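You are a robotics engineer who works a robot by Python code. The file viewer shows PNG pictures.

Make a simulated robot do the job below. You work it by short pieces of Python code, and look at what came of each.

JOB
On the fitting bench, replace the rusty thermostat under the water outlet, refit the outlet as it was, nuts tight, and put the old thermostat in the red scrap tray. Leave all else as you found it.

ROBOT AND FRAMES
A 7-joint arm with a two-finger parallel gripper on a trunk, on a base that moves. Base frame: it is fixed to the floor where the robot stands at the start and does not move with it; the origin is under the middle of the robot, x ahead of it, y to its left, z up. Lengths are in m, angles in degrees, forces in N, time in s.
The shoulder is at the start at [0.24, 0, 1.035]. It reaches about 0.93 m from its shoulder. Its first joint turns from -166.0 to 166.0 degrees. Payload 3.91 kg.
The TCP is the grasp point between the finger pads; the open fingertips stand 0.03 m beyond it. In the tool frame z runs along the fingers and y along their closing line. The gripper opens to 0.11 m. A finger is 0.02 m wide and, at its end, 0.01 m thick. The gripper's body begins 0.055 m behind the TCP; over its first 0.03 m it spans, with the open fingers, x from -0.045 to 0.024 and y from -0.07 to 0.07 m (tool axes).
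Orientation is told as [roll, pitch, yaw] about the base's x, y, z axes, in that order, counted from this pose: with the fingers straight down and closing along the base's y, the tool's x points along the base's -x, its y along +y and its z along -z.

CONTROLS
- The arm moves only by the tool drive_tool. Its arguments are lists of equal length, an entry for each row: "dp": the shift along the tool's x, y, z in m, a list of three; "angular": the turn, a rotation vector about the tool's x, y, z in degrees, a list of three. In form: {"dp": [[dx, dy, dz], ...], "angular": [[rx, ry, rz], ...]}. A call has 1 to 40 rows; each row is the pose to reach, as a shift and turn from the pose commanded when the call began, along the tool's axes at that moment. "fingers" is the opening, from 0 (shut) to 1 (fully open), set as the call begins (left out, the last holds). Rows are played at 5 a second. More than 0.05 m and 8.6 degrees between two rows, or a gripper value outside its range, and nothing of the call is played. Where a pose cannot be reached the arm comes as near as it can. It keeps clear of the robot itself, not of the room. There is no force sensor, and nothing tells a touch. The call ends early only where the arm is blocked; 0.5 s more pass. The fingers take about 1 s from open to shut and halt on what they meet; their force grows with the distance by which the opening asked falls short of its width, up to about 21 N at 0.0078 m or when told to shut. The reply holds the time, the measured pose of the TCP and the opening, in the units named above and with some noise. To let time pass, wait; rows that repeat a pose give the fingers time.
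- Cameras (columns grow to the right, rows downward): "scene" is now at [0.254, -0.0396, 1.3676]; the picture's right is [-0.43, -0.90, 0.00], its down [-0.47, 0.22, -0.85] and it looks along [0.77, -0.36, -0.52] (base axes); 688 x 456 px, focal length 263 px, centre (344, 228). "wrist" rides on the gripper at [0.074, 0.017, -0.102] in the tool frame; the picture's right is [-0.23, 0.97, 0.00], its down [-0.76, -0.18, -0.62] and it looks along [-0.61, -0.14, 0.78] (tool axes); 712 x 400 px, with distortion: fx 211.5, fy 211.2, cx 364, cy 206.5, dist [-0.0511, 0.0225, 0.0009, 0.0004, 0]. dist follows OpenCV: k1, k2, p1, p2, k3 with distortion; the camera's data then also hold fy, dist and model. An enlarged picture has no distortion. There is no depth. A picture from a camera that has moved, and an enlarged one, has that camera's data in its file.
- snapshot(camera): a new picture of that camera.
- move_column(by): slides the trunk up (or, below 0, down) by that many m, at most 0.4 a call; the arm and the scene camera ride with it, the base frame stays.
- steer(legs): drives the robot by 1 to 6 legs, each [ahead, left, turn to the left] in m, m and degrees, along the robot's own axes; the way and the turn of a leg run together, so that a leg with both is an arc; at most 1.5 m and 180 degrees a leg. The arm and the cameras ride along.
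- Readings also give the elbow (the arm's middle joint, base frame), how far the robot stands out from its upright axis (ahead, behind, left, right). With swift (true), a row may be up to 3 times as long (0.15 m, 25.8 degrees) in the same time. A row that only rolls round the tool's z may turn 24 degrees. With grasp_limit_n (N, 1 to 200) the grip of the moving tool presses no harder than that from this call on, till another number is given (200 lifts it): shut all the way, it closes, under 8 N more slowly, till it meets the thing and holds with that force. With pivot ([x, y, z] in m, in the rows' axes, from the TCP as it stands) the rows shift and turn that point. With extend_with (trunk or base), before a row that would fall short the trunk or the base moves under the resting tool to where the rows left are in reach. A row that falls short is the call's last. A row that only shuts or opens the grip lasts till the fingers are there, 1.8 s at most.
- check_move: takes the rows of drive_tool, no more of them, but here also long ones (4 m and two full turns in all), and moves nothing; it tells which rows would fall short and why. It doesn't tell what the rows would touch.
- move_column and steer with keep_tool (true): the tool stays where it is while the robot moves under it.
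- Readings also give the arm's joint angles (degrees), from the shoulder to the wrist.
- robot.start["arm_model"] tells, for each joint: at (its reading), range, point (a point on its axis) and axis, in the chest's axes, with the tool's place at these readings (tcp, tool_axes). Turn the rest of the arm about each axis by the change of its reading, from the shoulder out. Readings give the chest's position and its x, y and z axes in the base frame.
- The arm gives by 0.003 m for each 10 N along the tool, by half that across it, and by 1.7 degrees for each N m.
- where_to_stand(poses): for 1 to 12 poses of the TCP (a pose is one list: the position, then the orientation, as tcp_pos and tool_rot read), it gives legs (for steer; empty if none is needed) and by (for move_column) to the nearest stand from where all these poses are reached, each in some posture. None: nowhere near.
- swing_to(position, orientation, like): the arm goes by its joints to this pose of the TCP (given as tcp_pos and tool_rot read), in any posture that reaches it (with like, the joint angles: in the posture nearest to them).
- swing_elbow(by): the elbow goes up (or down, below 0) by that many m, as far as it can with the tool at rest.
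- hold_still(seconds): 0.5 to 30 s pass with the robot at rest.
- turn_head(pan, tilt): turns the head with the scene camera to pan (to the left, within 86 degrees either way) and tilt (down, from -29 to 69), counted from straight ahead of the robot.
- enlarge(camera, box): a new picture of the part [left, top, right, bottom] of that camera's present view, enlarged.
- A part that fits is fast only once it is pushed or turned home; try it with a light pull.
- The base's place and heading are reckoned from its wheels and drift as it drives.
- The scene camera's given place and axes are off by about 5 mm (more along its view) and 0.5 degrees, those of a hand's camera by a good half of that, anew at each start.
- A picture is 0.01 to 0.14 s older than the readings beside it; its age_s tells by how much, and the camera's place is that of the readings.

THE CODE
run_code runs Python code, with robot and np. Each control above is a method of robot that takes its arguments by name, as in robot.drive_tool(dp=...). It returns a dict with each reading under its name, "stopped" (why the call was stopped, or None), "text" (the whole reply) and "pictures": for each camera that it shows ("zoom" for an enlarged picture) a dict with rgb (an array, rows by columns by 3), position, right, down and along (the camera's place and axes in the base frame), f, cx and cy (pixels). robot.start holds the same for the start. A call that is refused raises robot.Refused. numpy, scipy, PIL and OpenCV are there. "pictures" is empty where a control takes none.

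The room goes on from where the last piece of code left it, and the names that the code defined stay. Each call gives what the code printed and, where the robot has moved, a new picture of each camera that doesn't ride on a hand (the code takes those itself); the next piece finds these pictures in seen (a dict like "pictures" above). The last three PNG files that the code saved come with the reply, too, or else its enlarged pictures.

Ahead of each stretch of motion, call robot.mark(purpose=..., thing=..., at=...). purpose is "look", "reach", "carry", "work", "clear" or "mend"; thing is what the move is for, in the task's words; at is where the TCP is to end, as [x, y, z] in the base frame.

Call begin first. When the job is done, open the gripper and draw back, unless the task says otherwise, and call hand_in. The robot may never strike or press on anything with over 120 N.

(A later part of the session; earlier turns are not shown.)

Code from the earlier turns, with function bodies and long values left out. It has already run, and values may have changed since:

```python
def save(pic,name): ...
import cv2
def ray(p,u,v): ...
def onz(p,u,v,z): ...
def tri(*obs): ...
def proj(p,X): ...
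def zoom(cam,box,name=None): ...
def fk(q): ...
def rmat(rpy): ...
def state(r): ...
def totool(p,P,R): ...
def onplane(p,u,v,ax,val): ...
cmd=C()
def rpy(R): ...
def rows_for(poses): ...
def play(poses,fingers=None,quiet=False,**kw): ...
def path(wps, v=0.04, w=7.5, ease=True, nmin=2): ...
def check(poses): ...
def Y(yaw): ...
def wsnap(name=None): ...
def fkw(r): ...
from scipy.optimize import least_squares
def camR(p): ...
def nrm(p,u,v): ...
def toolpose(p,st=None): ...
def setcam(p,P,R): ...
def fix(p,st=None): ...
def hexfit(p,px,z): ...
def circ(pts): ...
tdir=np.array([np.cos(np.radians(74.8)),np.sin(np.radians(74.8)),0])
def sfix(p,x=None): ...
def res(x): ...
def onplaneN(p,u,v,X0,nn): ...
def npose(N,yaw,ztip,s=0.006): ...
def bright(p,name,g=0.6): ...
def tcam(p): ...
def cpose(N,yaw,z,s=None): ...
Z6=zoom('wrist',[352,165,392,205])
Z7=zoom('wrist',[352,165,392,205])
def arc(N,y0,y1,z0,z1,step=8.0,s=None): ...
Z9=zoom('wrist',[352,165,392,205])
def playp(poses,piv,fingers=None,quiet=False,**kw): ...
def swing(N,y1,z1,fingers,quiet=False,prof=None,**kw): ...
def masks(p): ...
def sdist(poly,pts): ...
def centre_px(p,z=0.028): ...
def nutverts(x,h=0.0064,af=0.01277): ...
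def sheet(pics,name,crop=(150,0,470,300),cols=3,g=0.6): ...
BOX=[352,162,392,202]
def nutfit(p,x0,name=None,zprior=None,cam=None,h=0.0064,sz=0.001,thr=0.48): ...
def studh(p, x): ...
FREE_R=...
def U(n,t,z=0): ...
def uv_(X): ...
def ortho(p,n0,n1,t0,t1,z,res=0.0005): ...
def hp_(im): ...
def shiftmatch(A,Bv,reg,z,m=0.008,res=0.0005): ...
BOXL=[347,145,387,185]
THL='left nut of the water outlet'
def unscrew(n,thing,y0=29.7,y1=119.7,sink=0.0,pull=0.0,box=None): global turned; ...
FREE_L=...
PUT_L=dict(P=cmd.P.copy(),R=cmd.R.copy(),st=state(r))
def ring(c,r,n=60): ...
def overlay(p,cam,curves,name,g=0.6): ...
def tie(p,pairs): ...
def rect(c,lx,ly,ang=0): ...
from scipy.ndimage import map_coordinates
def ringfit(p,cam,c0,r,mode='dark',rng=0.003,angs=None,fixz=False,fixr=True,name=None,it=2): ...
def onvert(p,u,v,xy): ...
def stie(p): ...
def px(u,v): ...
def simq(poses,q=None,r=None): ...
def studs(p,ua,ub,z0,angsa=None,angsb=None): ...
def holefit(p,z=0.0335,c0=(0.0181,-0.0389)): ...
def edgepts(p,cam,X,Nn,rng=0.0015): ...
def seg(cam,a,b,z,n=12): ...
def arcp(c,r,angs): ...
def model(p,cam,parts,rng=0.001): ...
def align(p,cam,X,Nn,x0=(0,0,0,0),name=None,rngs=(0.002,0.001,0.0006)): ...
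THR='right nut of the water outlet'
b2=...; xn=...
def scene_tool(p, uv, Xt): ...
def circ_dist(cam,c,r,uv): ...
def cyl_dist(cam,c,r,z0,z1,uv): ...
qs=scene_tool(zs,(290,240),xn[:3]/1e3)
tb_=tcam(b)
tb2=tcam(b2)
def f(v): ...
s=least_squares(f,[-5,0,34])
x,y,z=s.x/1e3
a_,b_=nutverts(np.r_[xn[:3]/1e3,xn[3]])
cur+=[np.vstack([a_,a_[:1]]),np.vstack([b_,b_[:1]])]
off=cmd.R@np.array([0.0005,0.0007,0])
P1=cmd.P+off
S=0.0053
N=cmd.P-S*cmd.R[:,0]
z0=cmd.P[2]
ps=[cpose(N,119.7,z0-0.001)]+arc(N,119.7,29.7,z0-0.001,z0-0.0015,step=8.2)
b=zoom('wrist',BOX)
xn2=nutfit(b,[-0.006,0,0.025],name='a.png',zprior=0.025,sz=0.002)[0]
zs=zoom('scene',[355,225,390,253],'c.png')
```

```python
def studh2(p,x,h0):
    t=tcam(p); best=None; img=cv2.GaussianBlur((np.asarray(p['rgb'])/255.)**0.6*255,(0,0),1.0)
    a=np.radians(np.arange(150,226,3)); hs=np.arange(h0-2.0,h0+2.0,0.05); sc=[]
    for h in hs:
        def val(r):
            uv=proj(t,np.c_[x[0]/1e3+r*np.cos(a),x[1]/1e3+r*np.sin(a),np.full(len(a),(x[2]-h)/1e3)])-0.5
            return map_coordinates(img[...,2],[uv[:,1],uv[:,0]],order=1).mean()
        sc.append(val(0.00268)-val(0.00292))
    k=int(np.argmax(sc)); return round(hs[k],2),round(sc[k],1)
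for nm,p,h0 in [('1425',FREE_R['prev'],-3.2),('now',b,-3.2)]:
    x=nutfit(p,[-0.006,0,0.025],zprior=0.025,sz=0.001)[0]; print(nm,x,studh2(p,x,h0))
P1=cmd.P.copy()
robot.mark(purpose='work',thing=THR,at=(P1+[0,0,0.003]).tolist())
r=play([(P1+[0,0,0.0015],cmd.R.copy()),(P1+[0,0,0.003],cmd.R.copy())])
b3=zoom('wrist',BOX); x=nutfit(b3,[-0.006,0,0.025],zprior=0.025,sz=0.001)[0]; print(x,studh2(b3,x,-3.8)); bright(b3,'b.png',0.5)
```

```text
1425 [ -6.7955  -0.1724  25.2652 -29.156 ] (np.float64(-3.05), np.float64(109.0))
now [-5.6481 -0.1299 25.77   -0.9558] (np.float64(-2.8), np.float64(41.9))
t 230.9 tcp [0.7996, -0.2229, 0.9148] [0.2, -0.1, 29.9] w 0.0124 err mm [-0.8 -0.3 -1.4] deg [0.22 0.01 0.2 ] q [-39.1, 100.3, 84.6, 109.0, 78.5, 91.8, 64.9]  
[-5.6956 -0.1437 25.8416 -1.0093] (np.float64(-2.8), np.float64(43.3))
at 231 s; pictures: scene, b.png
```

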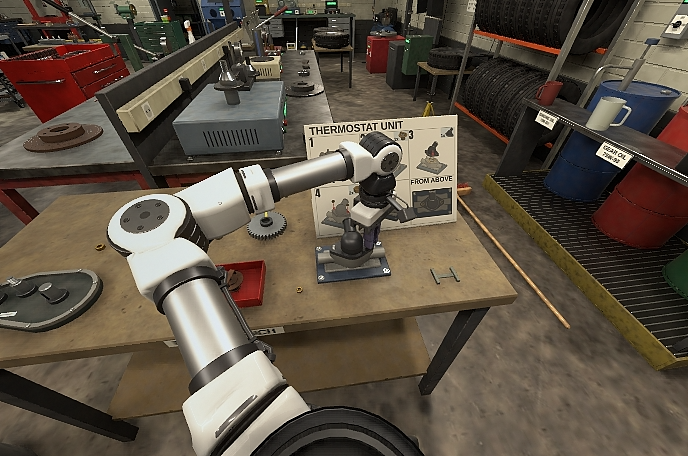

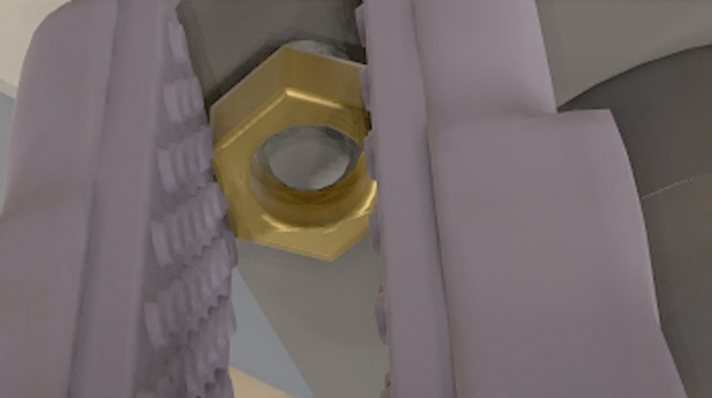

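```python
N=np.array([0.8052,-0.2196,0.886]); S=0.0062
def screw(n,thing,box,z_open=None,stop_at=1.25,dzs=0.00023):
    pics=[]
    for i in range(n):
        robot.mark(purpose='work',thing=thing,at=cpose(N,29.7,cmd.P[2])[0].tolist())
        if not screw.isopen:
            r=swing(N,119.7,(z_open if (z_open and i==0) else cmd.P[2]+0.00031-dzs),0.175,quiet=True); screw.isopen=True
            if r['stopped']: break
        b=zoom('wrist',box); pics.append(b)
        x,m,k=nutfit(b,[-S,0,0.025],zprior=0.025,sz=0.002); sh=studh(b,x); screw.x=x; screw.sh=sh
        print('open fit',x.round(1),round(m,1),'stud',sh,end=' | ')
        if sh is None or sh[0]>stop_at or abs(x[1])>1.8 or abs(x[0]+S)>1.8e-3*1e3+abs(S)*1e3 or (screw.prev is not None and not 0.12<sh[0]-screw.prev<0.55): print('look'); screw.prev=None; break
        screw.prev=sh[0]
        r=swing(N,29.7,cmd.P[2]-0.00031,0,quiet=True); screw.isopen=False
        print('w',r['grip_width'],'yaw',r['tool_rot'][2],'z',r['tcp_pos'][2],round(cmd.P[2],4),'t',r['clock'])
        if r['stopped'] or not 0.011<r['grip_width']<0.0152: break
    return pics
screw.isopen=False; screw.prev=None
pics=screw(7,THR,BOX,z_open=0.9146); sheet(pics,'a.png',cols=4)
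```

```text
open fit [-5.   0.4 24.6 29.3] 0.5 stud (np.float64(-3.08), 158, 4173) | w 0.0141 yaw 29.4 z 0.9125 0.9143 t 235.5
open fit [-5.9  0.2 24.7 -0.2] 0.5 stud (np.float64(-2.69), 171, 4250) | w 0.0122 yaw 29.5 z 0.913 0.9141 t 240.2
open fit [-7.4 -0.5 24.5 29.1] 0.6 stud (np.float64(-2.41), 164, 4265) | w 0.0143 yaw 29.4 z 0.9117 0.9138 t 244.7
open fit [-5.7 -0.5 24.5  0.2] 0.5 stud (np.float64(-2.05), 159, 4366) | w 0.0124 yaw 29.8 z 0.9113 0.9136 t 249.2
open fit [-5.9 -0.1 25.1 29.2] 0.5 stud (np.float64(-1.74), 178, 4387) | w 0.0141 yaw 29.5 z 0.9119 0.9134 t 253.9
open fit [-6.6 -1.5 25.3 -0.5] 0.5 stud (np.float64(-1.41), 176, 4347) | w 0.0123 yaw 29.7 z 0.9127 0.9131 t 258.4
open fit [-6.6 -0.3 25.9 29.8] 0.5 stud (np.float64(-1.1), 176, 4372) | w 0.014 yaw 29.4 z 0.9121 0.9129 t 263.0
at 263 s; pictures: scene, a.png
```

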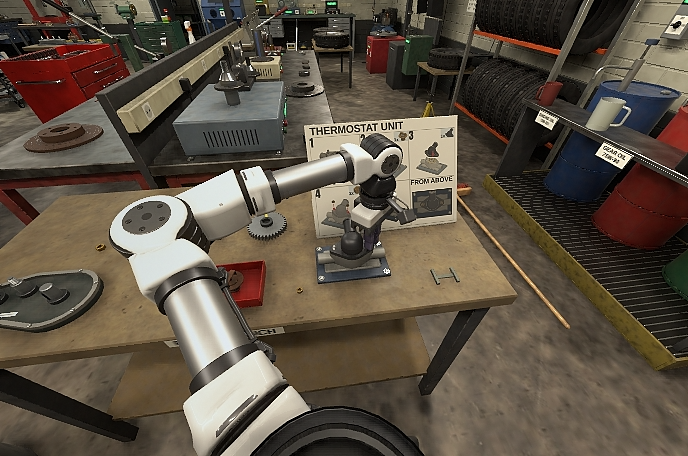

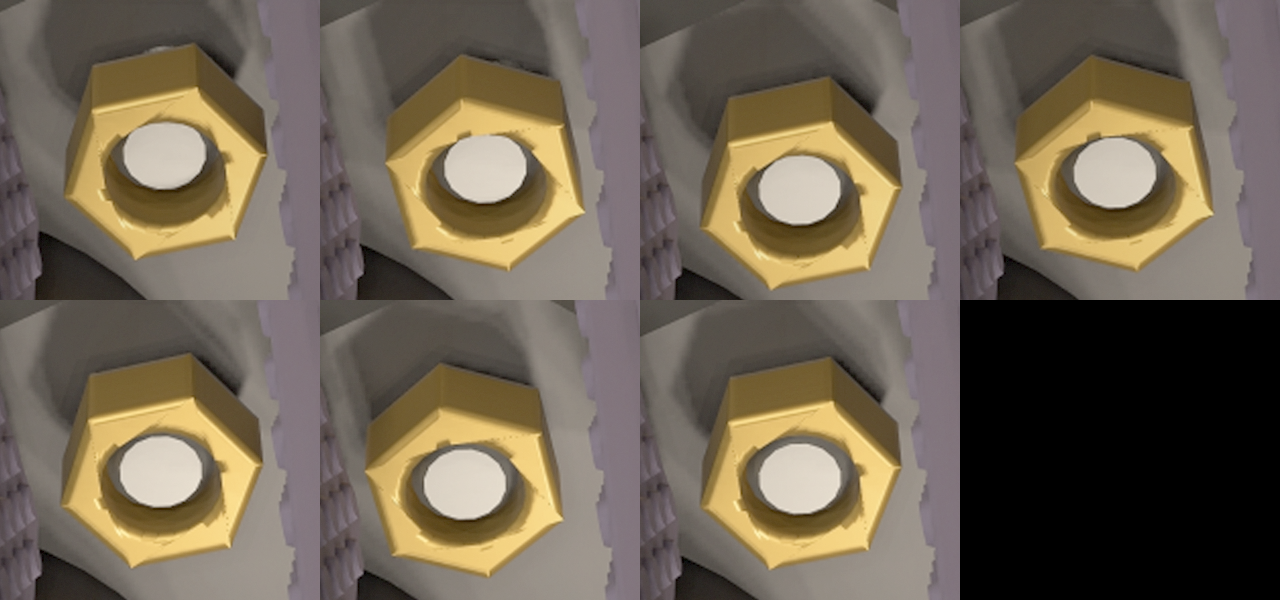

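```python
pics=screw(9,THR,BOX,dzs=0.00022); sheet(pics,'a.png',cols=4)
zs=zoom('scene',[355,228,390,256],'c.png')
```

```text
open fit [-6.3 -0.9 25.6 -0.7] 0.5 stud (np.float64(-0.77), 159, 4386) | w 0.0122 yaw 29.7 z 0.9129 0.9127 t 267.4
open fit [-6.3 -0.3 25.5 28.5] 0.5 stud (np.float64(-0.44), 169, 4423) | w 0.0141 yaw 29.7 z 0.9122 0.9125 t 271.8
open fit [-5.5 -1.2 26.   0.1] 0.5 stud (np.float64(-0.13), 168, 4443) | w 0.0124 yaw 30.0 z 0.9114 0.9123 t 276.6
open fit [-6.7 -0.3 26.  29.7] 0.5 stud (np.float64(0.18), 169, 4401) | w 0.014 yaw 29.8 z 0.9118 0.912 t 281.1
open fit [-6.6 -1.  26.  -0.4] 0.5 stud (np.float64(0.5), 173, 4429) | w 0.0123 yaw 29.3 z 0.9103 0.9118 t 285.6
open fit [-5.7 -0.1 24.9 29.7] 0.5 stud (np.float64(0.83), 185, 4545) | w 0.0142 yaw 29.6 z 0.9108 0.9116 t 290.2
open fit [-5.7 -0.5 25.8  0.8] 0.4 stud (np.float64(1.17), 192, 4498) | w 0.0121 yaw 29.4 z 0.9115 0.9114 t 294.8
open fit [-5.4  0.8 25.8 30. ] 0.4 stud (np.float64(1.48), 191, 4534) | look
at 297 s; pictures: scene, a.png, c.png
```

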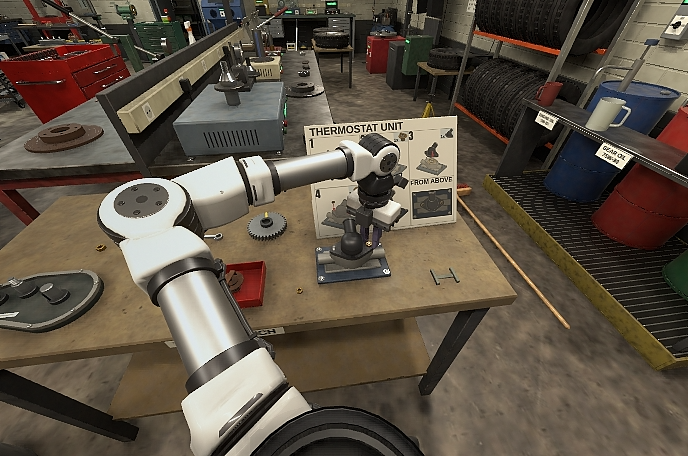

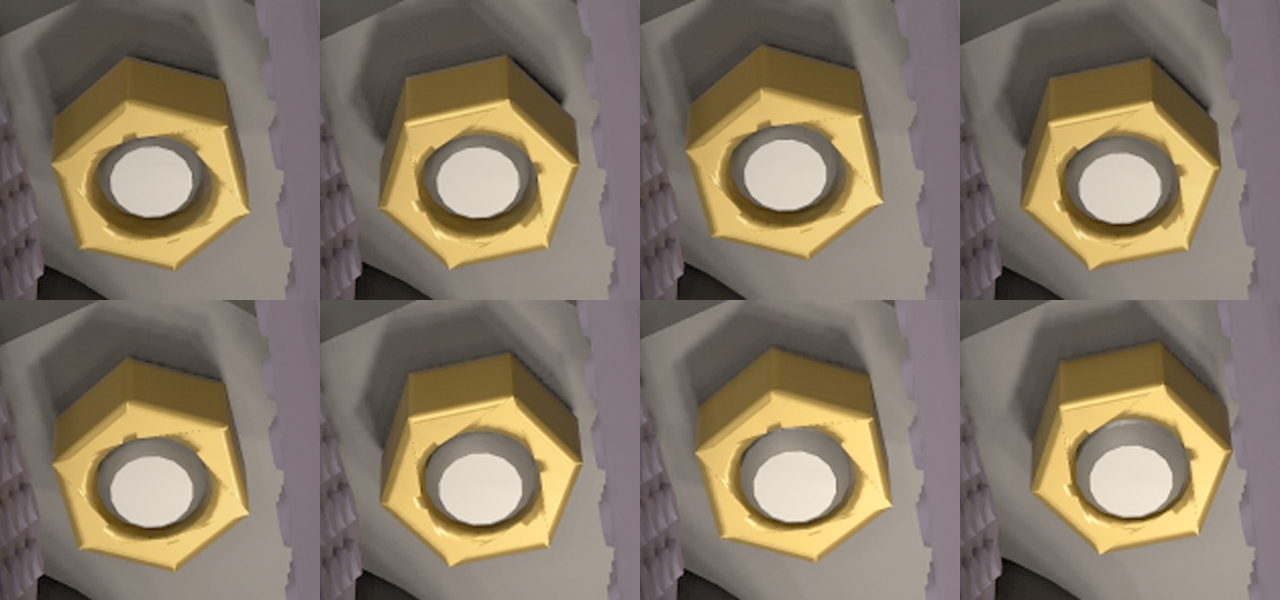

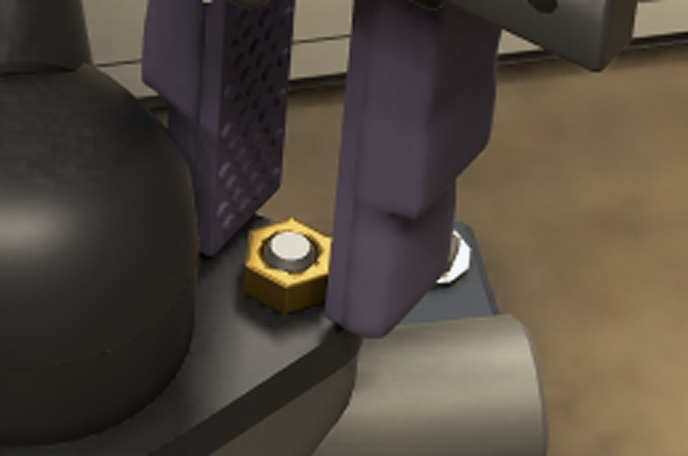

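```python
robot.mark(purpose='work',thing=THR,at=cpose(N,29.7,cmd.P[2])[0].tolist())
r=swing(N,29.7,cmd.P[2]-0.0002,0,prof=np.array([0.12,0.28,0.44,0.59,0.72,0.83,0.92,1.0])); screw.isopen=False
b=zoom('wrist',BOX); x=nutfit(b,[-0.006,0,0.025],zprior=0.025,sz=0.001,name='a.png')[0]; print(x,studh2(b,x,1.6))
for nm,p in [('Z7 (tight as found)',Z7),('Z6',Z6),('Z9 (75 deg out)',Z9),('last',pics[-1])]:
    x=nutfit(p,[-0.006,0,0.025],zprior=0.025,sz=0.001)[0]; print(nm,x,studh2(p,x,1.6))
```

```text
t 299.5 yaw 29.5 w 0.0138 err mm [ 0.4 -2.4 -0.5] deg [ 0.11 -0.4  -0.2 ] q [-39.1, 99.1, 84.5, 109.4, 79.8, 92.1, 64.9]  
[ -5.8509  -0.0679  27.152  -29.5578] (np.float64(2.05), np.float64(56.7))
Z7 (tight as found) [-6.7049 -0.168  26.5088 -0.5204] (np.float64(1.95), np.float64(26.8))
Z6 [-6.3113 -0.4409 26.0324 -0.3513] (np.float64(1.85), np.float64(36.9))
Z9 (75 deg out) [-5.942   0.0198 25.4653 -0.1923] (np.float64(1.75), np.float64(116.1))
last [-5.3909  0.756  25.826  29.9652] (np.float64(1.7), np.float64(122.4))
at 300 s; pictures: scene, a.png
```

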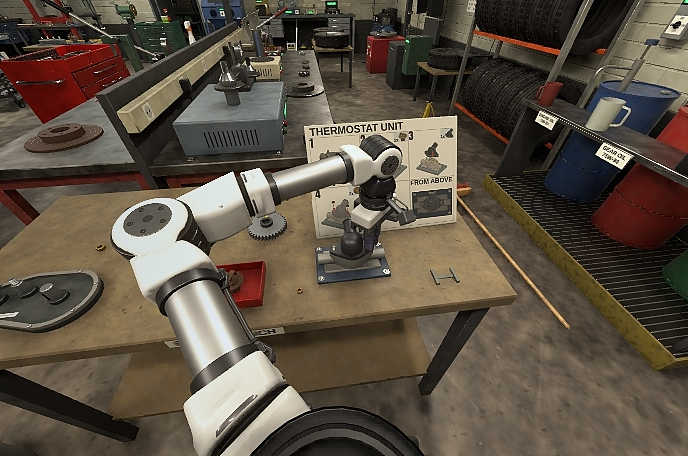

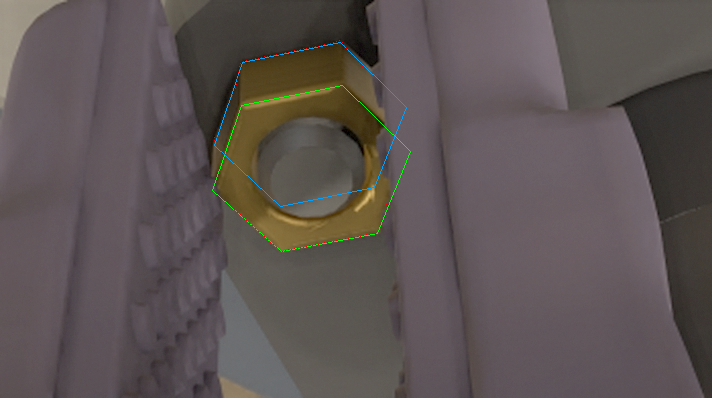

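```python
robot.mark(purpose='work',thing=THR,at=cpose(N,119.7,cmd.P[2])[0].tolist())
r=swing(N,119.7,0.9108,0.175)
b=zoom('wrist',BOX); x=nutfit(b,[-0.006,0,0.025],zprior=0.025,sz=0.002)[0]; print('open',x,studh(b,x),studh2(b,x,1.8)); pics=[b]
def tighten(N,thing,box,y0,ymin,step=20,first_close=True):
    pics=[]; y=y0; w0=None
    while y>ymin+1:
        y1=max(ymin,y-step); z=cmd.P[2]
        robot.mark(purpose='work',thing=thing,at=cpose(N,y1,z)[0].tolist())
        ps=arc(N,y,y1,z,z-0.00005,step=5.01)
        if first_close: r=playp([(cmd.P.copy(),cmd.R.copy())]+ps,[-S,0,0],fingers=0,quiet=True); first_close=False
        else: r=playp(ps,[-S,0,0],quiet=True)
        y=y1
        b=zoom('wrist',box); pics.append(b); x=nutfit(b,[-S,0,0.025],zprior=0.025,sz=0.002)[0]
        print('cmd yaw',round(y,1),'meas',r['tool_rot'][2],'w',r['grip_width'],'nut',x.round(2),studh2(b,x,1.9),r['stopped'])
        if r['stopped'] or abs(x[3])>4: break
    return pics
pics+=tighten(N,THR,BOX,119.7,39.7); sheet(pics,'a.png',cols=3)
```

```text
t 301.8 yaw 119.8 w 0.0186 err mm [-1.2 -1.8 -0.6] deg [0.04 0.14 0.1 ] q [-38.6, 104.7, 89.2, 107.7, 75.7, 86.4, -23.2]  
open [-6.2055 -1.1289 25.078   0.5619] (np.float64(1.78), 168, 4509) (np.float64(1.95), np.float64(113.5))
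cmd yaw 99.7 meas 100.0 w 0.013 nut [-5.75 -0.12 25.11 -7.37] (np.float64(1.95), np.float64(78.2)) None
at 304 s; pictures: scene, a.png
```

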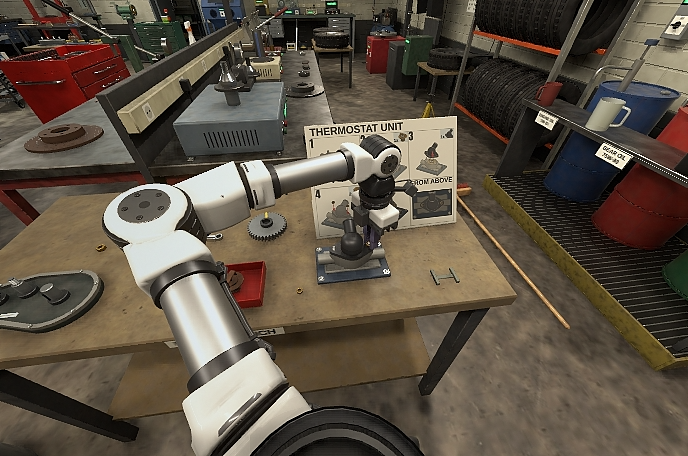

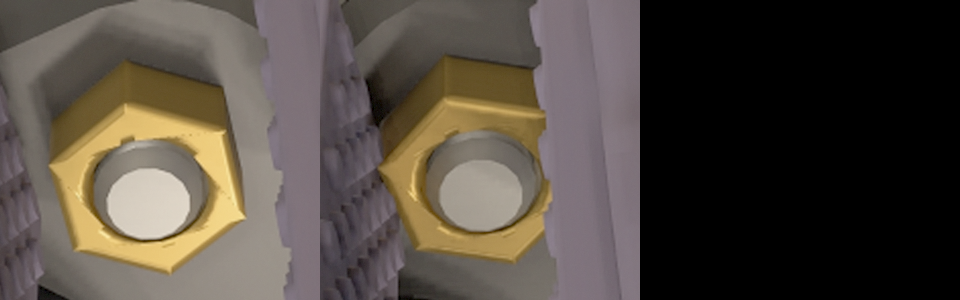

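```python
pics+=tighten(N,THR,BOX,99.7,91.7,step=8,first_close=False); sheet(pics,'a.png',cols=3)
```

```text
cmd yaw 91.7 meas 91.9 w 0.0137 nut [ -6.05  -0.12  25.13 -15.72] (np.float64(1.95), np.float64(64.2)) None
at 304 s; pictures: scene, a.png
```

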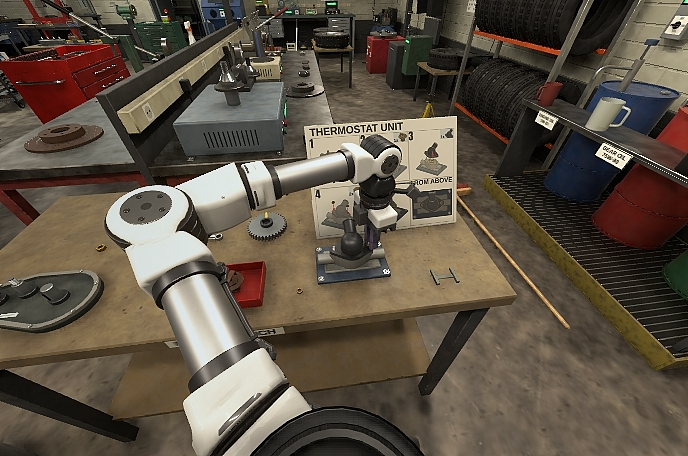

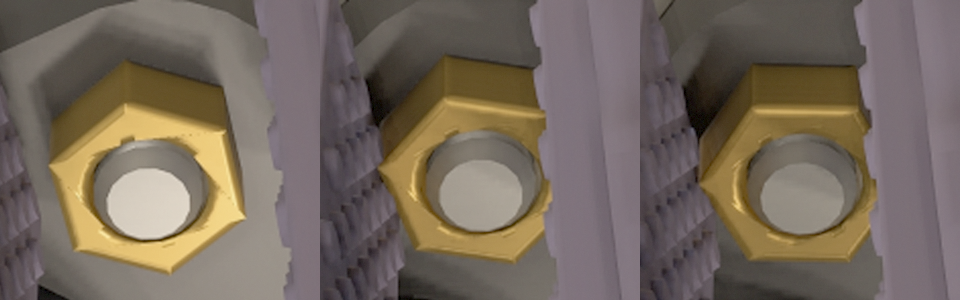

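```python
robot.mark(purpose='clear',thing=THR,at=cmd.P.tolist())
r=play([(cmd.P.copy(),cmd.R.copy())],fingers=0.19)
b=zoom('wrist',BOX); x=nutfit(b,[-0.006,0,0.025],zprior=0.025,sz=0.002,name='b.png')[0]; print('released',x,studh2(b,x,1.9)); TIGHT_R=(x,r['tool_rot'],b)
NB=PUT_L['P']+PUT_L['R']@np.array([0.0059,0.0,0.0245]); print(NB,uv_(NB))
S=-0.0054
p0=cmd.P.copy(); tgt=cpose(NB,119.7,0.872)
ps=path([(p0+[0,0,0.025]-0.002*tdir,Y(93)),(U(-0.04,-0.03,0.96),Y(99)),(U(-0.068,0.07,0.955),Y(110)),(U(-0.073,0.132,0.91),Y(118)),tgt],v=0.04)
print(len(ps),check(ps))
for P_,R_ in ps: print(uv_(P_),rpy(R_)[2].round(0))
```

```text
t 305.2 tcp [0.8051, -0.226, 0.9092] [0.1, -0.2, 91.9] w 0.0205 err mm [-0.3 -0.2 -1.5] deg [0.2  0.11 0.2 ] q [-38.7, 102.7, 87.7, 108.1, 77.1, 88.3, 4.1]  
released [ -5.8703  -0.0323  24.8374 -15.0566] (np.float64(1.9), np.float64(68.9))
[ 0.784  -0.031   0.8277] [-0.0696  0.1346  0.8277]
10 every row is in reach
[ 0.0023 -0.0496  0.9294] 93.0
[-0.0184 -0.0442  0.9524] 96.0
[-0.0419 -0.0236  0.96  ] 100.0
[-0.0511  0.0086  0.9591] 104.0
[-0.0612  0.045   0.9572] 107.0
[-0.0697  0.0775  0.9535] 111.0
[-0.0727  0.1108  0.9358] 114.0
[-0.073   0.1322  0.9096] 118.0
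[-0.0734  0.1376  0.8853] 119.0
[-0.0735  0.1385  0.872 ] 120.0
at 305 s; pictures: scene, b.png
```

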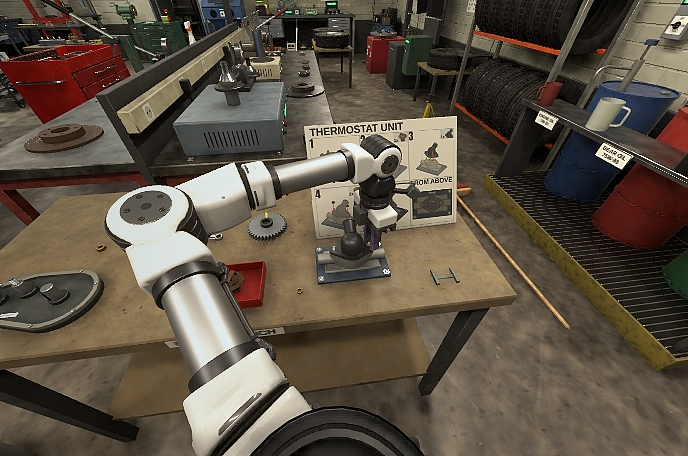

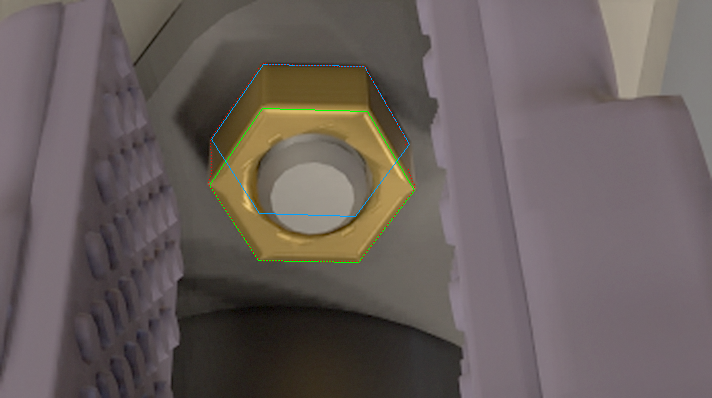

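```python
robot.mark(purpose='reach',thing=THL,at=tgt[0].tolist())
r=play(ps)
b=zoom('wrist',[340,128,385,173]); x=nutfit(b,[0.0054,0,0.044],name='a.png',thr=0.6)[0]; print(x)
zs=zoom('scene',[322,222,392,272],'c.png')
```

```text
t 307.7 tcp [0.7778, -0.0269, 0.8709] [0.2, 0.2, 119.3] w 0.0205 err mm [-3.5 -0.6 -1.1] deg [-0.27  0.08 -0.4 ] q [-72.3, 99.5, 88.1, 127.1, 81.1, 85.6, -8.7]  
[ 6.4085 -1.1656 45.6471 -0.1289]
at 308 s; pictures: scene, a.png, c.png
```

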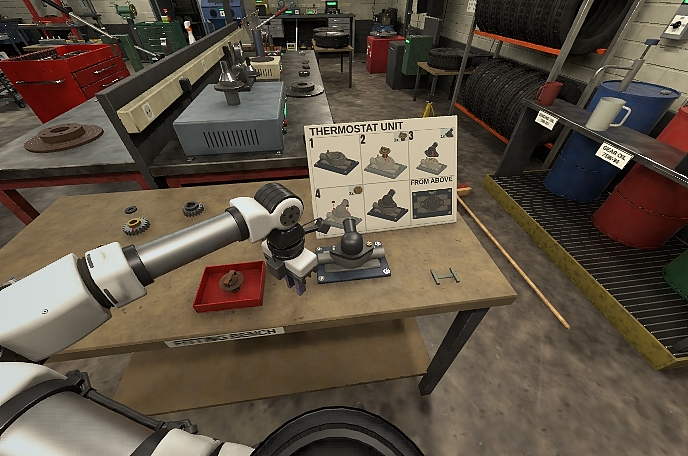

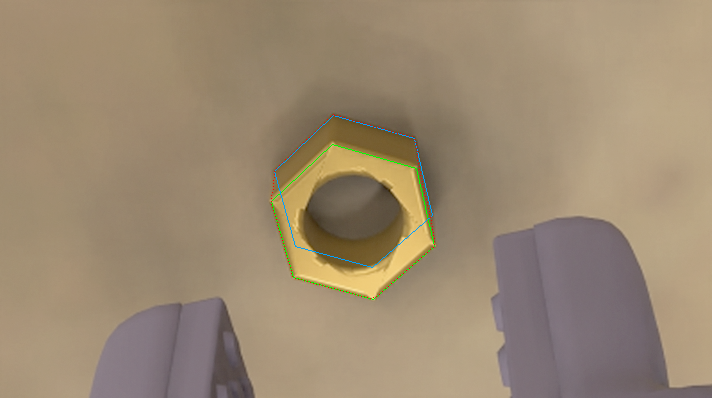

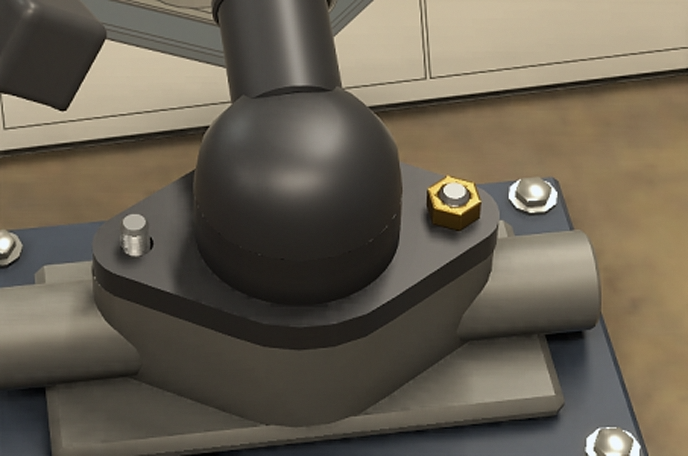

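```python
P1=cmd.P+cmd.R@np.array([0.0006,-0.0006,0]); P1[2]=0.852
robot.mark(purpose='reach',thing=THL,at=P1.tolist())
r=play([(P1+[0,0,dz],Y(119.7)) for dz in (0.012,0.005,0.001,0)])
b=zoom('wrist',BOXL); x=nutfit(b,[0.0054,0,0.025],name='a.png',thr=0.6)[0]; print(x)
```

```text
t 308.8 tcp [0.7829, -0.0255, 0.8513] [0.1, 0.2, 119.3] w 0.0205 err mm [ 0.8  1.  -0.7] deg [-0.22 -0.01 -0.4 ] q [-71.8, 98.3, 90.7, 126.9, 83.7, 84.2, -8.8]  
[ 4.7805  0.7311 25.9944 -0.1721]
at 309 s; pictures: scene, a.png
```

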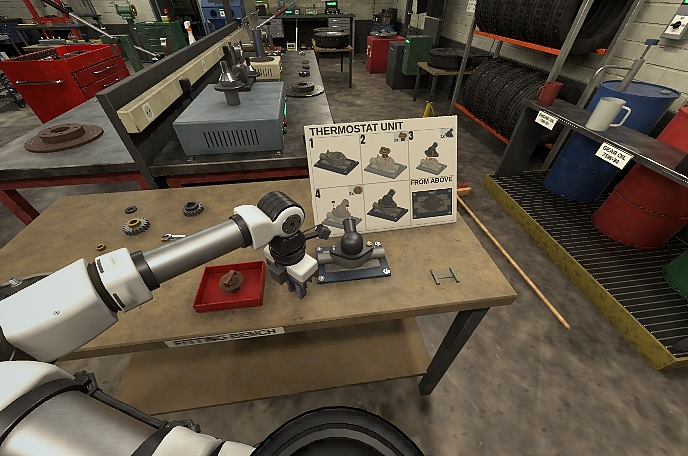

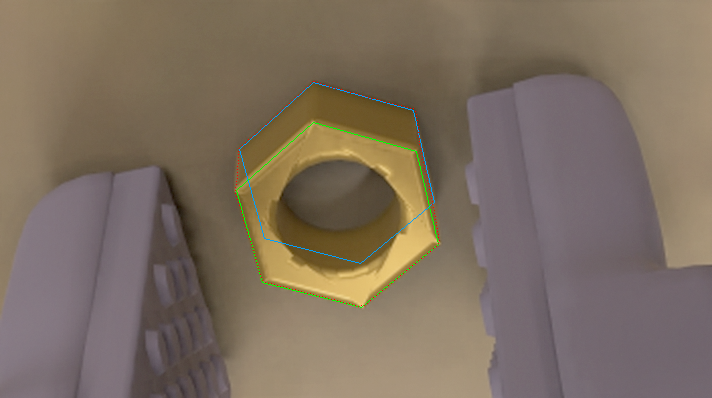

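```python
P1=cmd.P+cmd.R@np.array([-0.0007,0.0005,0.0006])
robot.mark(purpose='reach',thing=THL,at=P1.tolist())
r=play([(P1,cmd.R.copy())]*3,fingers=0)
if 0.0115<r['grip_width']<0.013:
    N=FREE_L['N'].copy(); S=-0.0054
    p0=cmd.P.copy(); tgt=cpose(N,119.7,0.9212)
    ps=path([(p0+[0,0,0.04],Y(119.7)),((p0*0.6+tgt[0]*0.4)*[1,1,0]+[0,0,0.928],Y(119.7)),(tgt[0]+[0,0,0.012]+0.005*tdir,Y(119.7))],v=0.033,ease=False)
    ps=[(p0+[0,0,0.008],cmd.R)]+ps+[(tgt[0]+[0,0,dz],tgt[1]) for dz in (0.008,0.003,0)]
    for P_,R_ in ps: print(uv_(P_),rpy(R_)[2].round(0))
    robot.mark(purpose='carry',thing=THL,at=tgt[0].tolist())
    r=play(ps)
    b=zoom('wrist',BOXL); xn=nutfit(b,[0.0054,0,0.025],name='a.png')[0]; print(xn)
    b2=zoom('wrist',[345,138,390,183]); bright(b2,'b.png')
    zs=zoom('scene',[318,226,353,254],'c.png')
```

```text
t 309.5 tcp [0.7807, -0.0255, 0.8499] [0.1, 0.2, 119.9] w 0.0126 err mm [-0.6  0.7 -1.5] deg [-0.22 -0.01  0.2 ] q [-71.9, 98.3, 90.9, 127.1, 83.8, 84.0, -9.4]  
[-0.0735  0.1386  0.8594] 120.0
[-0.0735  0.1386  0.8853] 120.0
[-0.0657  0.1284  0.9115] 120.0
[-0.0458  0.1029  0.9279] 120.0
[-0.0262  0.0795  0.9317] 120.0
[-0.0035  0.0535  0.9332] 120.0
[-0.0035  0.0485  0.9292] 120.0
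[-0.0035  0.0485  0.9242] 120.0
[-0.0035  0.0485  0.9212] 120.0
t 311.6 tcp [0.825, -0.1313, 0.9196] [0.1, 0.2, 119.9] w 0.0125 err mm [-0.2  0.2 -1.6] deg [-0.22 -0.01  0.2 ] q [-53.1, 104.3, 86.0, 112.5, 75.2, 87.9, -14.2]  
[ 5.295  -0.0442 25.0081 -0.1873]
at 312 s; pictures: scene, a.png, b.png, c.png
```

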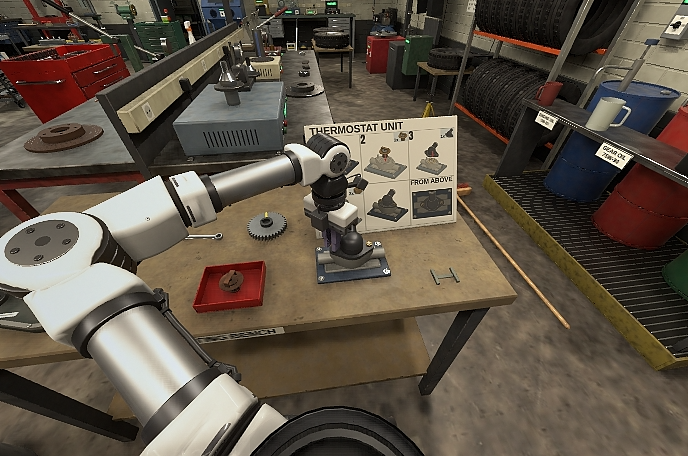

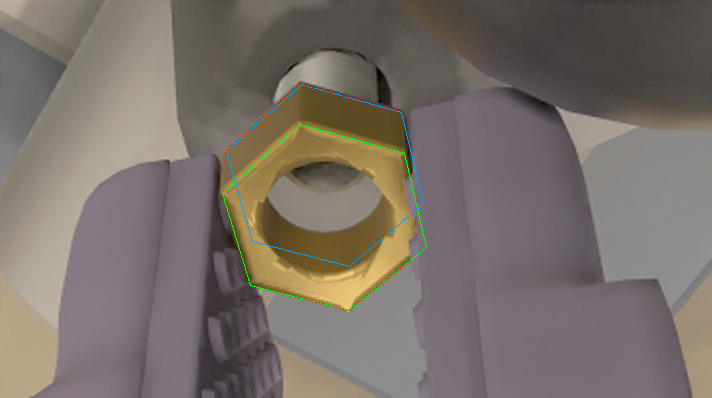

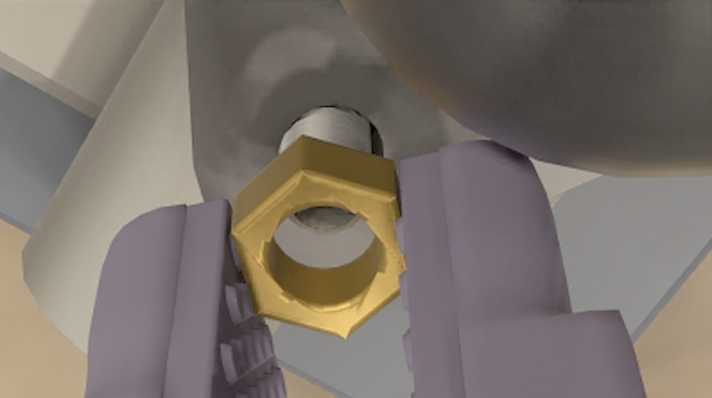

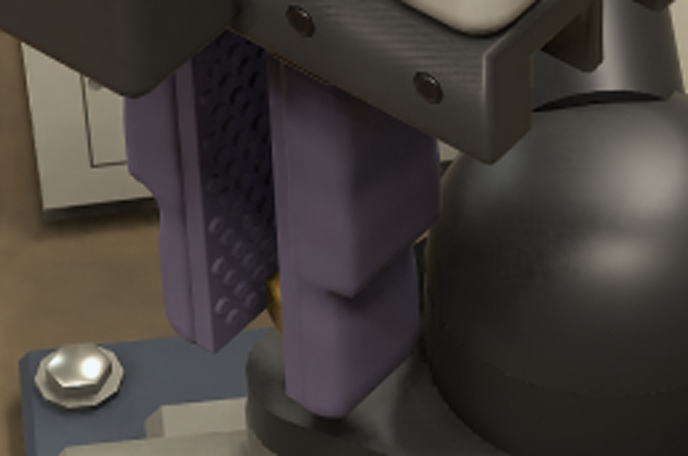

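```python
tb_=tcam(b)
for zp in (34.5,35.3,36.0):
    def f(v):
        x,y=v/1e3; z=zp/1e3
        return [cyl_dist(tb_,(x,y),0.004,z+0.0012,z+0.0083,uv) for uv in [(325,192),(275,100),(378,88),(325,50)]]
    s=least_squares(f,[5,0]); print(zp,s.x,s.fun.round(1))
    if zp==35.3: sx=s.x
off=cmd.R@np.r_[(sx-xn[:2])/1e3,0]; print(off); P1=cmd.P+off
if np.linalg.norm(off)<0.002:
    robot.mark(purpose='carry',thing=THL,at=(P1-[0,0,0.0068]).tolist())
    r=play([(P1-[0,0,dz],cmd.R.copy()) for dz in (0.0015,0.0035,0.0053,0.0068)])
    b=zoom('wrist',BOXL); xn2=nutfit(b,[0.0054,0,0.025],name='a.png',zprior=0.025,sz=0.002)[0]; print(xn2,studh(b,xn2))
```

```text
34.5 [5.8865 0.253 ] [ 0.1 -0.5 -0.5  0.3]
35.3 [5.5206 0.1667] [ 0.6 -0.2 -0.2  0.6]
36.0 [5.2004 0.0911] [ 1.  -0.   0.   0.9]
[-0.0001 -0.0003  0.    ]
t 312.6 tcp [0.8245, -0.1323, 0.9135] [0.0, 0.2, 119.9] w 0.0126 err mm [-0.6 -0.5 -0.9] deg [-0.17 -0.1   0.2 ] q [-52.9, 104.0, 86.6, 112.6, 75.8, 87.5, -14.4]  
[ 5.4402 -0.0512 24.7503 -0.1076] (np.float64(-3.43), 117, 4523)
at 313 s; pictures: scene, a.png
```

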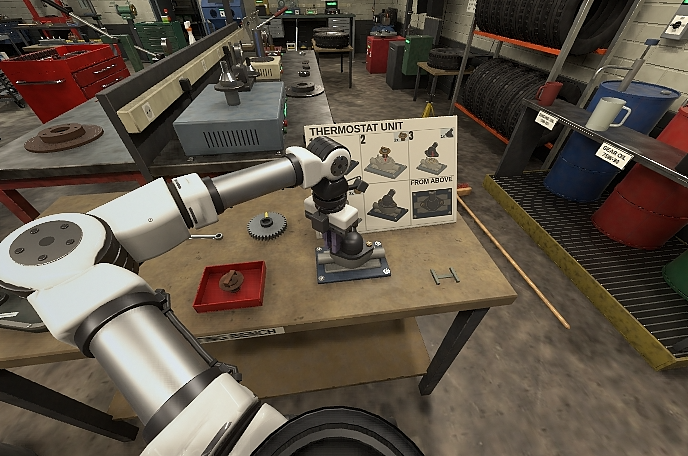

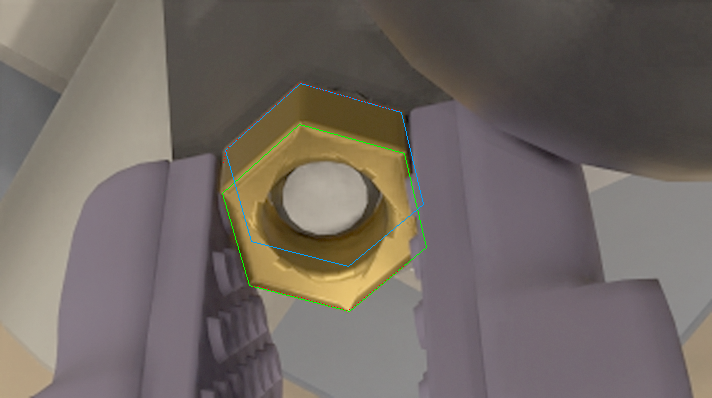

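```python
S=-0.0054; N=cmd.P-S*cmd.R[:,0]; print(N,FREE_L['N'])
z0=cmd.P[2]
ps=[cpose(N,119.7,z0-0.001)]+arc(N,119.7,29.7,z0-0.001,z0-0.0015,step=8.2)
ps+=[cpose(N,29.7,z0),cpose(N,29.7,z0+0.0017)]
robot.mark(purpose='work',thing=THL,at=ps[-1][0].tolist())
r=play(ps)
b=zoom('wrist',BOXL); xn2=nutfit(b,[0.0054,0,0.025],name='a.png',zprior=0.025,sz=0.002)[0]; print(xn2,studh(b,xn2),studh2(b,xn2,-3.6))
zs=zoom('scene',[318,226,353,254],'c.png')
```

```text
[ 0.8278 -0.1365  0.9144] [ 0.8279 -0.1362  0.886 ]
t 315.6 tcp [0.8327, -0.1356, 0.9133] [-0.1, 0.2, 29.4] w 0.0125 err mm [ 0.2 -1.8 -2.8] deg [-0.19  0.12 -0.3 ] q [-51.5, 97.0, 82.5, 111.0, 80.6, 94.2, 75.6]  
[ 4.9756 -0.1328 25.5245 -0.3508] (np.float64(-5.41), 62, 3197) (np.float64(-2.75), np.float64(40.5))
at 316 s; pictures: scene, a.png, c.png
```

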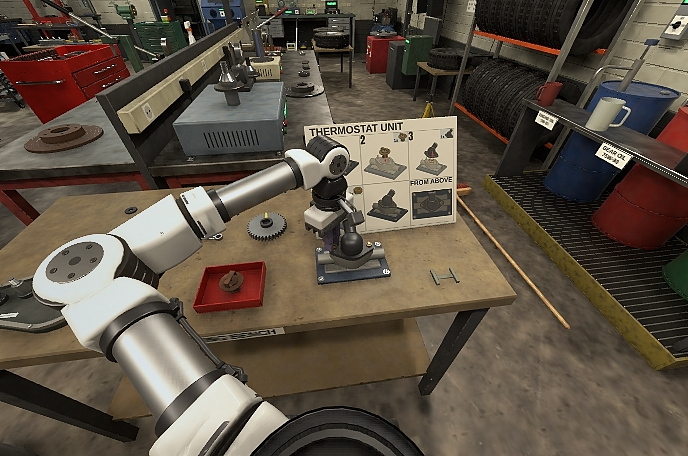

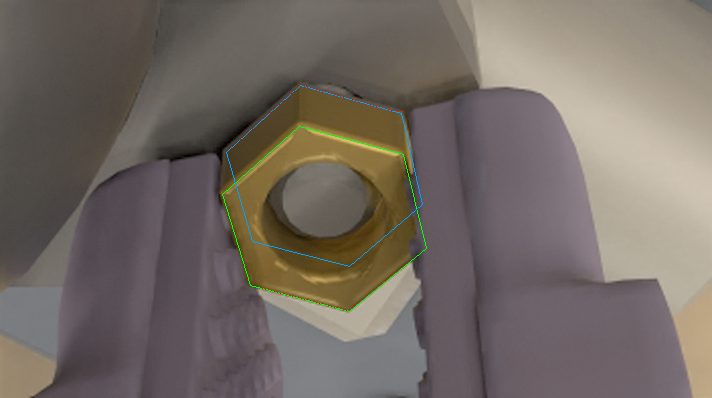

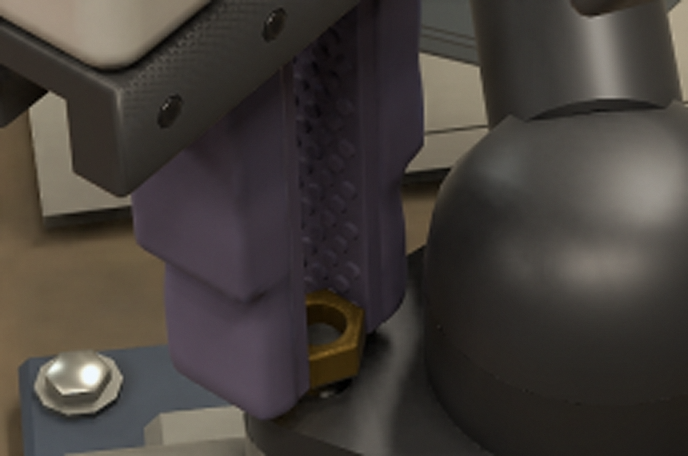

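```python
N=np.array([0.8279,-0.1363,0.886]); S=-0.0061
screw.isopen=False; screw.prev=None
pics=screw(16,THL,BOXL,z_open=0.9148,dzs=0.00023); sheet(pics[-8:],'a.png',cols=4,crop=(170,30,490,330))
```

```text
open fit [ 6.1  0.1 25.4 30. ] 0.7 stud (np.float64(-3.04), 152, 4808) | w 0.0138 yaw 29.8 z 0.9141 0.9145 t 320.6
open fit [ 6.5 -0.3 25.2  0.2] 0.5 stud (np.float64(-2.68), 156, 4884) | w 0.0122 yaw 29.7 z 0.9132 0.9143 t 325.4
open fit [ 6.9 -0.3 25.7 29.5] 0.7 stud (np.float64(-2.36), 140, 4907) | w 0.0144 yaw 29.8 z 0.9134 0.914 t 329.8
open fit [ 6.2 -0.1 26.3  0.1] 0.5 stud (np.float64(-2.03), 139, 4875) | w 0.0118 yaw 29.5 z 0.9144 0.9138 t 334.5
open fit [ 6.8 -0.1 25.1 29.7] 0.6 stud (np.float64(-1.71), 147, 4996) | w 0.0141 yaw 29.5 z 0.912 0.9136 t 338.9
open fit [ 6.7  0.6 25.   0.6] 0.4 stud (np.float64(-1.38), 145, 5010) | w 0.0122 yaw 29.6 z 0.9117 0.9133 t 343.6
open fit [ 6.8 -1.1 25.4 29. ] 0.6 stud (np.float64(-1.06), 134, 4978) | w 0.0139 yaw 29.5 z 0.9125 0.9131 t 347.9
open fit [ 6.6  0.2 26.   0.6] 0.5 stud (np.float64(-0.73), 156, 5015) | w 0.0123 yaw 29.4 z 0.9118 0.9129 t 352.4
open fit [ 6.7  0.3 25.7 29.2] 0.5 stud (np.float64(-0.41), 157, 5075) | w 0.014 yaw 29.5 z 0.9125 0.9127 t 356.7
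open fit [ 6.8 -0.3 25.4  0.3] 0.5 stud (np.float64(-0.09), 141, 5059) | w 0.0123 yaw 29.7 z 0.9114 0.9124 t 361.2
open fit [ 5.9 -0.4 24.9 29.2] 0.5 stud (np.float64(0.21), 151, 5060) | w 0.0141 yaw 29.7 z 0.9114 0.9122 t 365.6
open fit [ 7.   0.9 26.1  0.1] 0.5 stud (np.float64(0.56), 160, 5127) | w 0.0121 yaw 29.6 z 0.9113 0.912 t 370.3
open fit [ 6.5 -0.2 26.6 29.6] 0.5 stud (np.float64(0.86), 152, 5069) | w 0.014 yaw 29.7 z 0.911 0.9117 t 374.8
open fit [ 6.8 -0.2 25.5  0.5] 0.4 stud (np.float64(1.21), 142, 5126) | w 0.0118 yaw 29.4 z 0.9106 0.9115 t 379.3
open fit [ 6.6  0.  26.4 29.8] 0.4 stud (np.float64(1.54), 152, 5084) | look
at 382 s; pictures: scene, a.png
```

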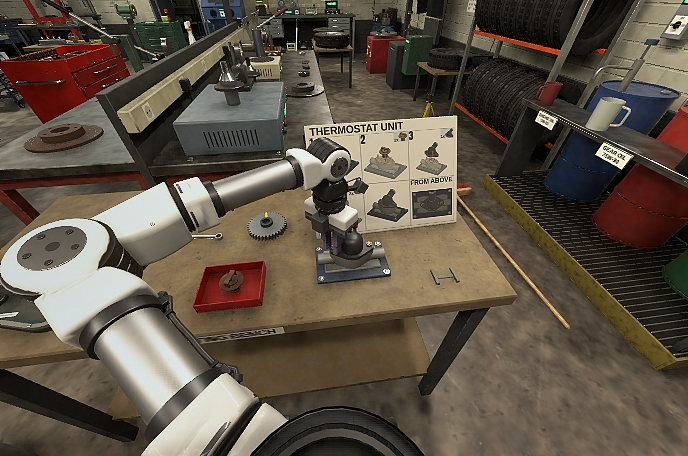

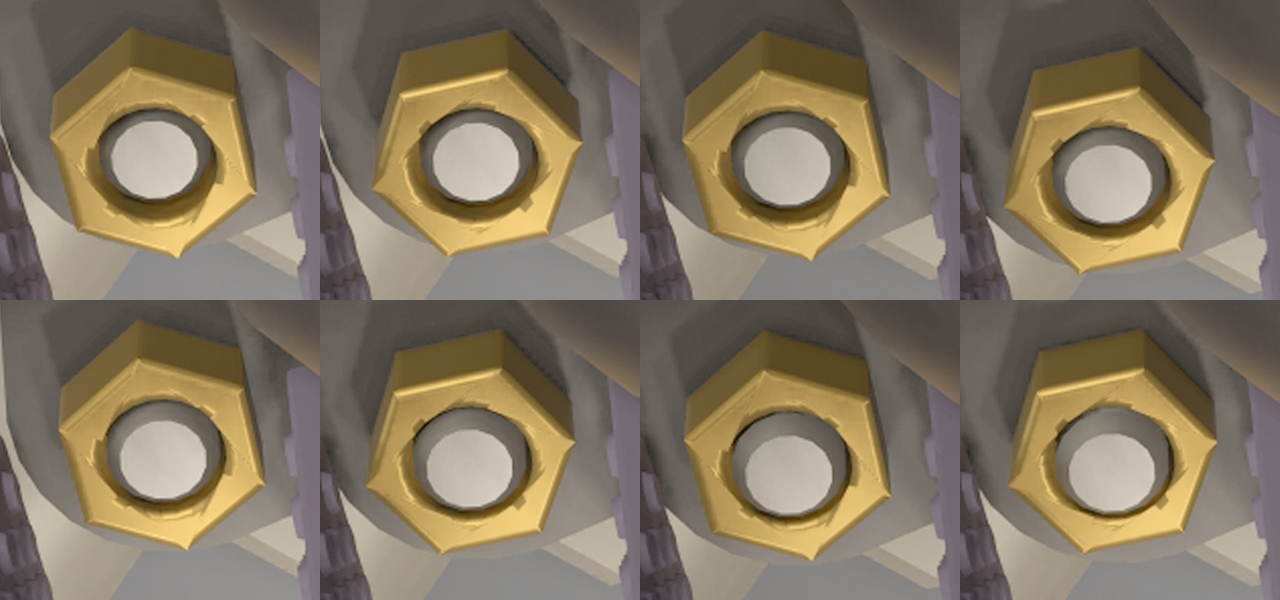

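```python
robot.mark(purpose='work',thing=THL,at=cpose(N,29.7,cmd.P[2])[0].tolist())
r=swing(N,29.7,cmd.P[2]-0.0002,0,prof=np.array([0.12,0.28,0.44,0.59,0.72,0.83,0.92,1.0])); screw.isopen=False
b=zoom('wrist',BOXL); x=nutfit(b,[0.006,0,0.025],zprior=0.025,sz=0.001)[0]; print(x,studh2(b,x,1.6)); pics=[b]
if abs(abs(x[3])-30)<3:
    robot.mark(purpose='work',thing=THL,at=cpose(N,119.7,cmd.P[2])[0].tolist())
    r=swing(N,119.7,0.9106,0.175)
    b=zoom('wrist',BOXL); x=nutfit(b,[0.006,0,0.025],zprior=0.025,sz=0.002)[0]; print('open',x,studh(b,x),studh2(b,x,1.8)); pics+=[b]
    if abs(x[3])<4: pics+=tighten(N,THL,BOXL,119.7,41.7,step=26)
sheet(pics,'a.png',cols=3,crop=(170,30,490,330))
```

```text
t 384.1 yaw 29.9 w 0.0139 err mm [-1.  -2.1 -0.6] deg [-0.17 -0.1   0.2 ] q [-51.4, 95.8, 82.3, 111.1, 81.8, 94.9, 75.0]  
[ 6.8333  0.1627 25.9121 29.4787] (np.float64(2.15), np.float64(49.2))
t 386.8 yaw 119.8 w 0.0187 err mm [-0.6 -0.1 -0.2] deg [-0.15  0.26  0.1 ] q [-52.8, 101.8, 86.1, 112.8, 77.4, 88.9, -14.7]  
open [ 6.5529 -0.1649 25.1765 -0.4492] (np.float64(1.86), 137, 5169) (np.float64(2.2), np.float64(77.1))
cmd yaw 93.7 meas 93.8 w 0.0133 nut [  6.08  -0.67  28.05 -14.6 ] (np.float64(2.1), np.float64(63.4)) None
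at 389 s; pictures: scene, a.png
```

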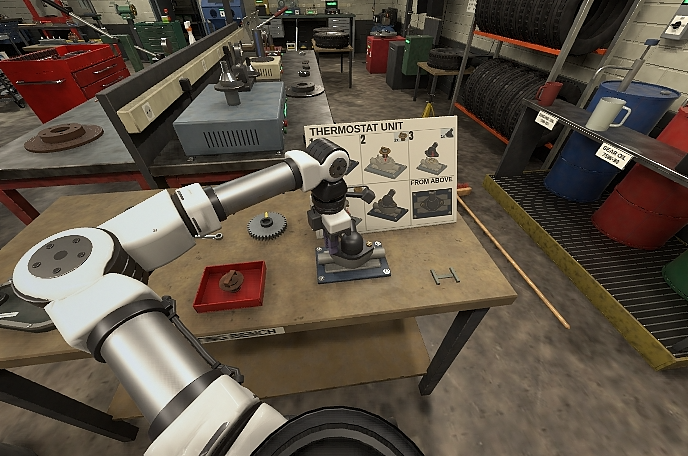

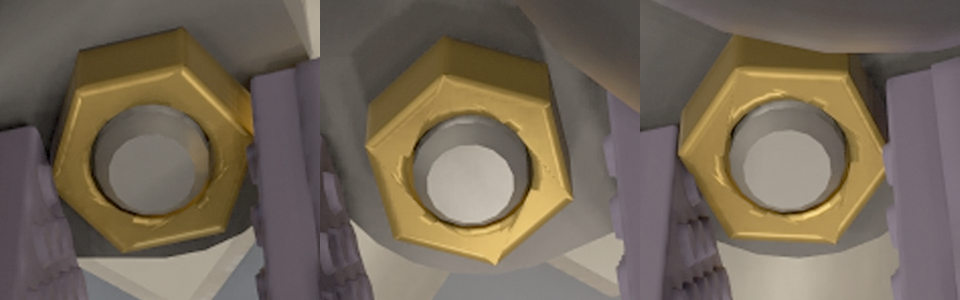

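```python
p0=cmd.P.copy()
robot.mark(purpose='clear',thing=THL,at=(p0+[0,0,0.06]).tolist())
r=play([(p0,cmd.R)]+[(p0+[0,0,dz]+k*tdir,cmd.R) for dz,k in ((0.007,0.0005),(0.022,0.002),(0.043,0.003),(0.062,0.003))],fingers=0.19)
b=zoom('wrist',[300,90,430,200]); bright(b,'a.png')
tgt=(U(-0.2,0.05,1.05),Y(75))
ps=path([(U(-0.05,0.052,1.015),Y(88)),tgt],v=0.042)
print(check(ps))
robot.mark(purpose='clear',thing='hand away from the thermostat unit',at=tgt[0].tolist())
r=play(ps,fingers=1.0)
zf1=zoom('scene',[318,215,388,275],'b.png')
zf2=zoom('scene',[150,190,470,330],'c.png')
```

```text
t 391.0 tcp [0.8287, -0.1271, 0.9722] [0.0, 0.0, 93.7] w 0.0212 err mm [ 0.4  0.2 -0.4] deg [0. 0. 0.] q [-52.8, 104.0, 78.5, 109.3, 73.0, 95.9, 12.9]  
every row is in reach
t 393.2 tcp [0.6345, -0.0797, 1.0465] [-0.1, -0.1, 74.9] w 0.1099 err mm [-1.5 -1.2 -3.5] deg [ 0.07 -0.12 -0.1 ] q [-66.8, 106.0, 52.3, 136.4, 51.2, 101.9, 11.2]
at 393 s; pictures: scene, a.png, b.png, c.png
```

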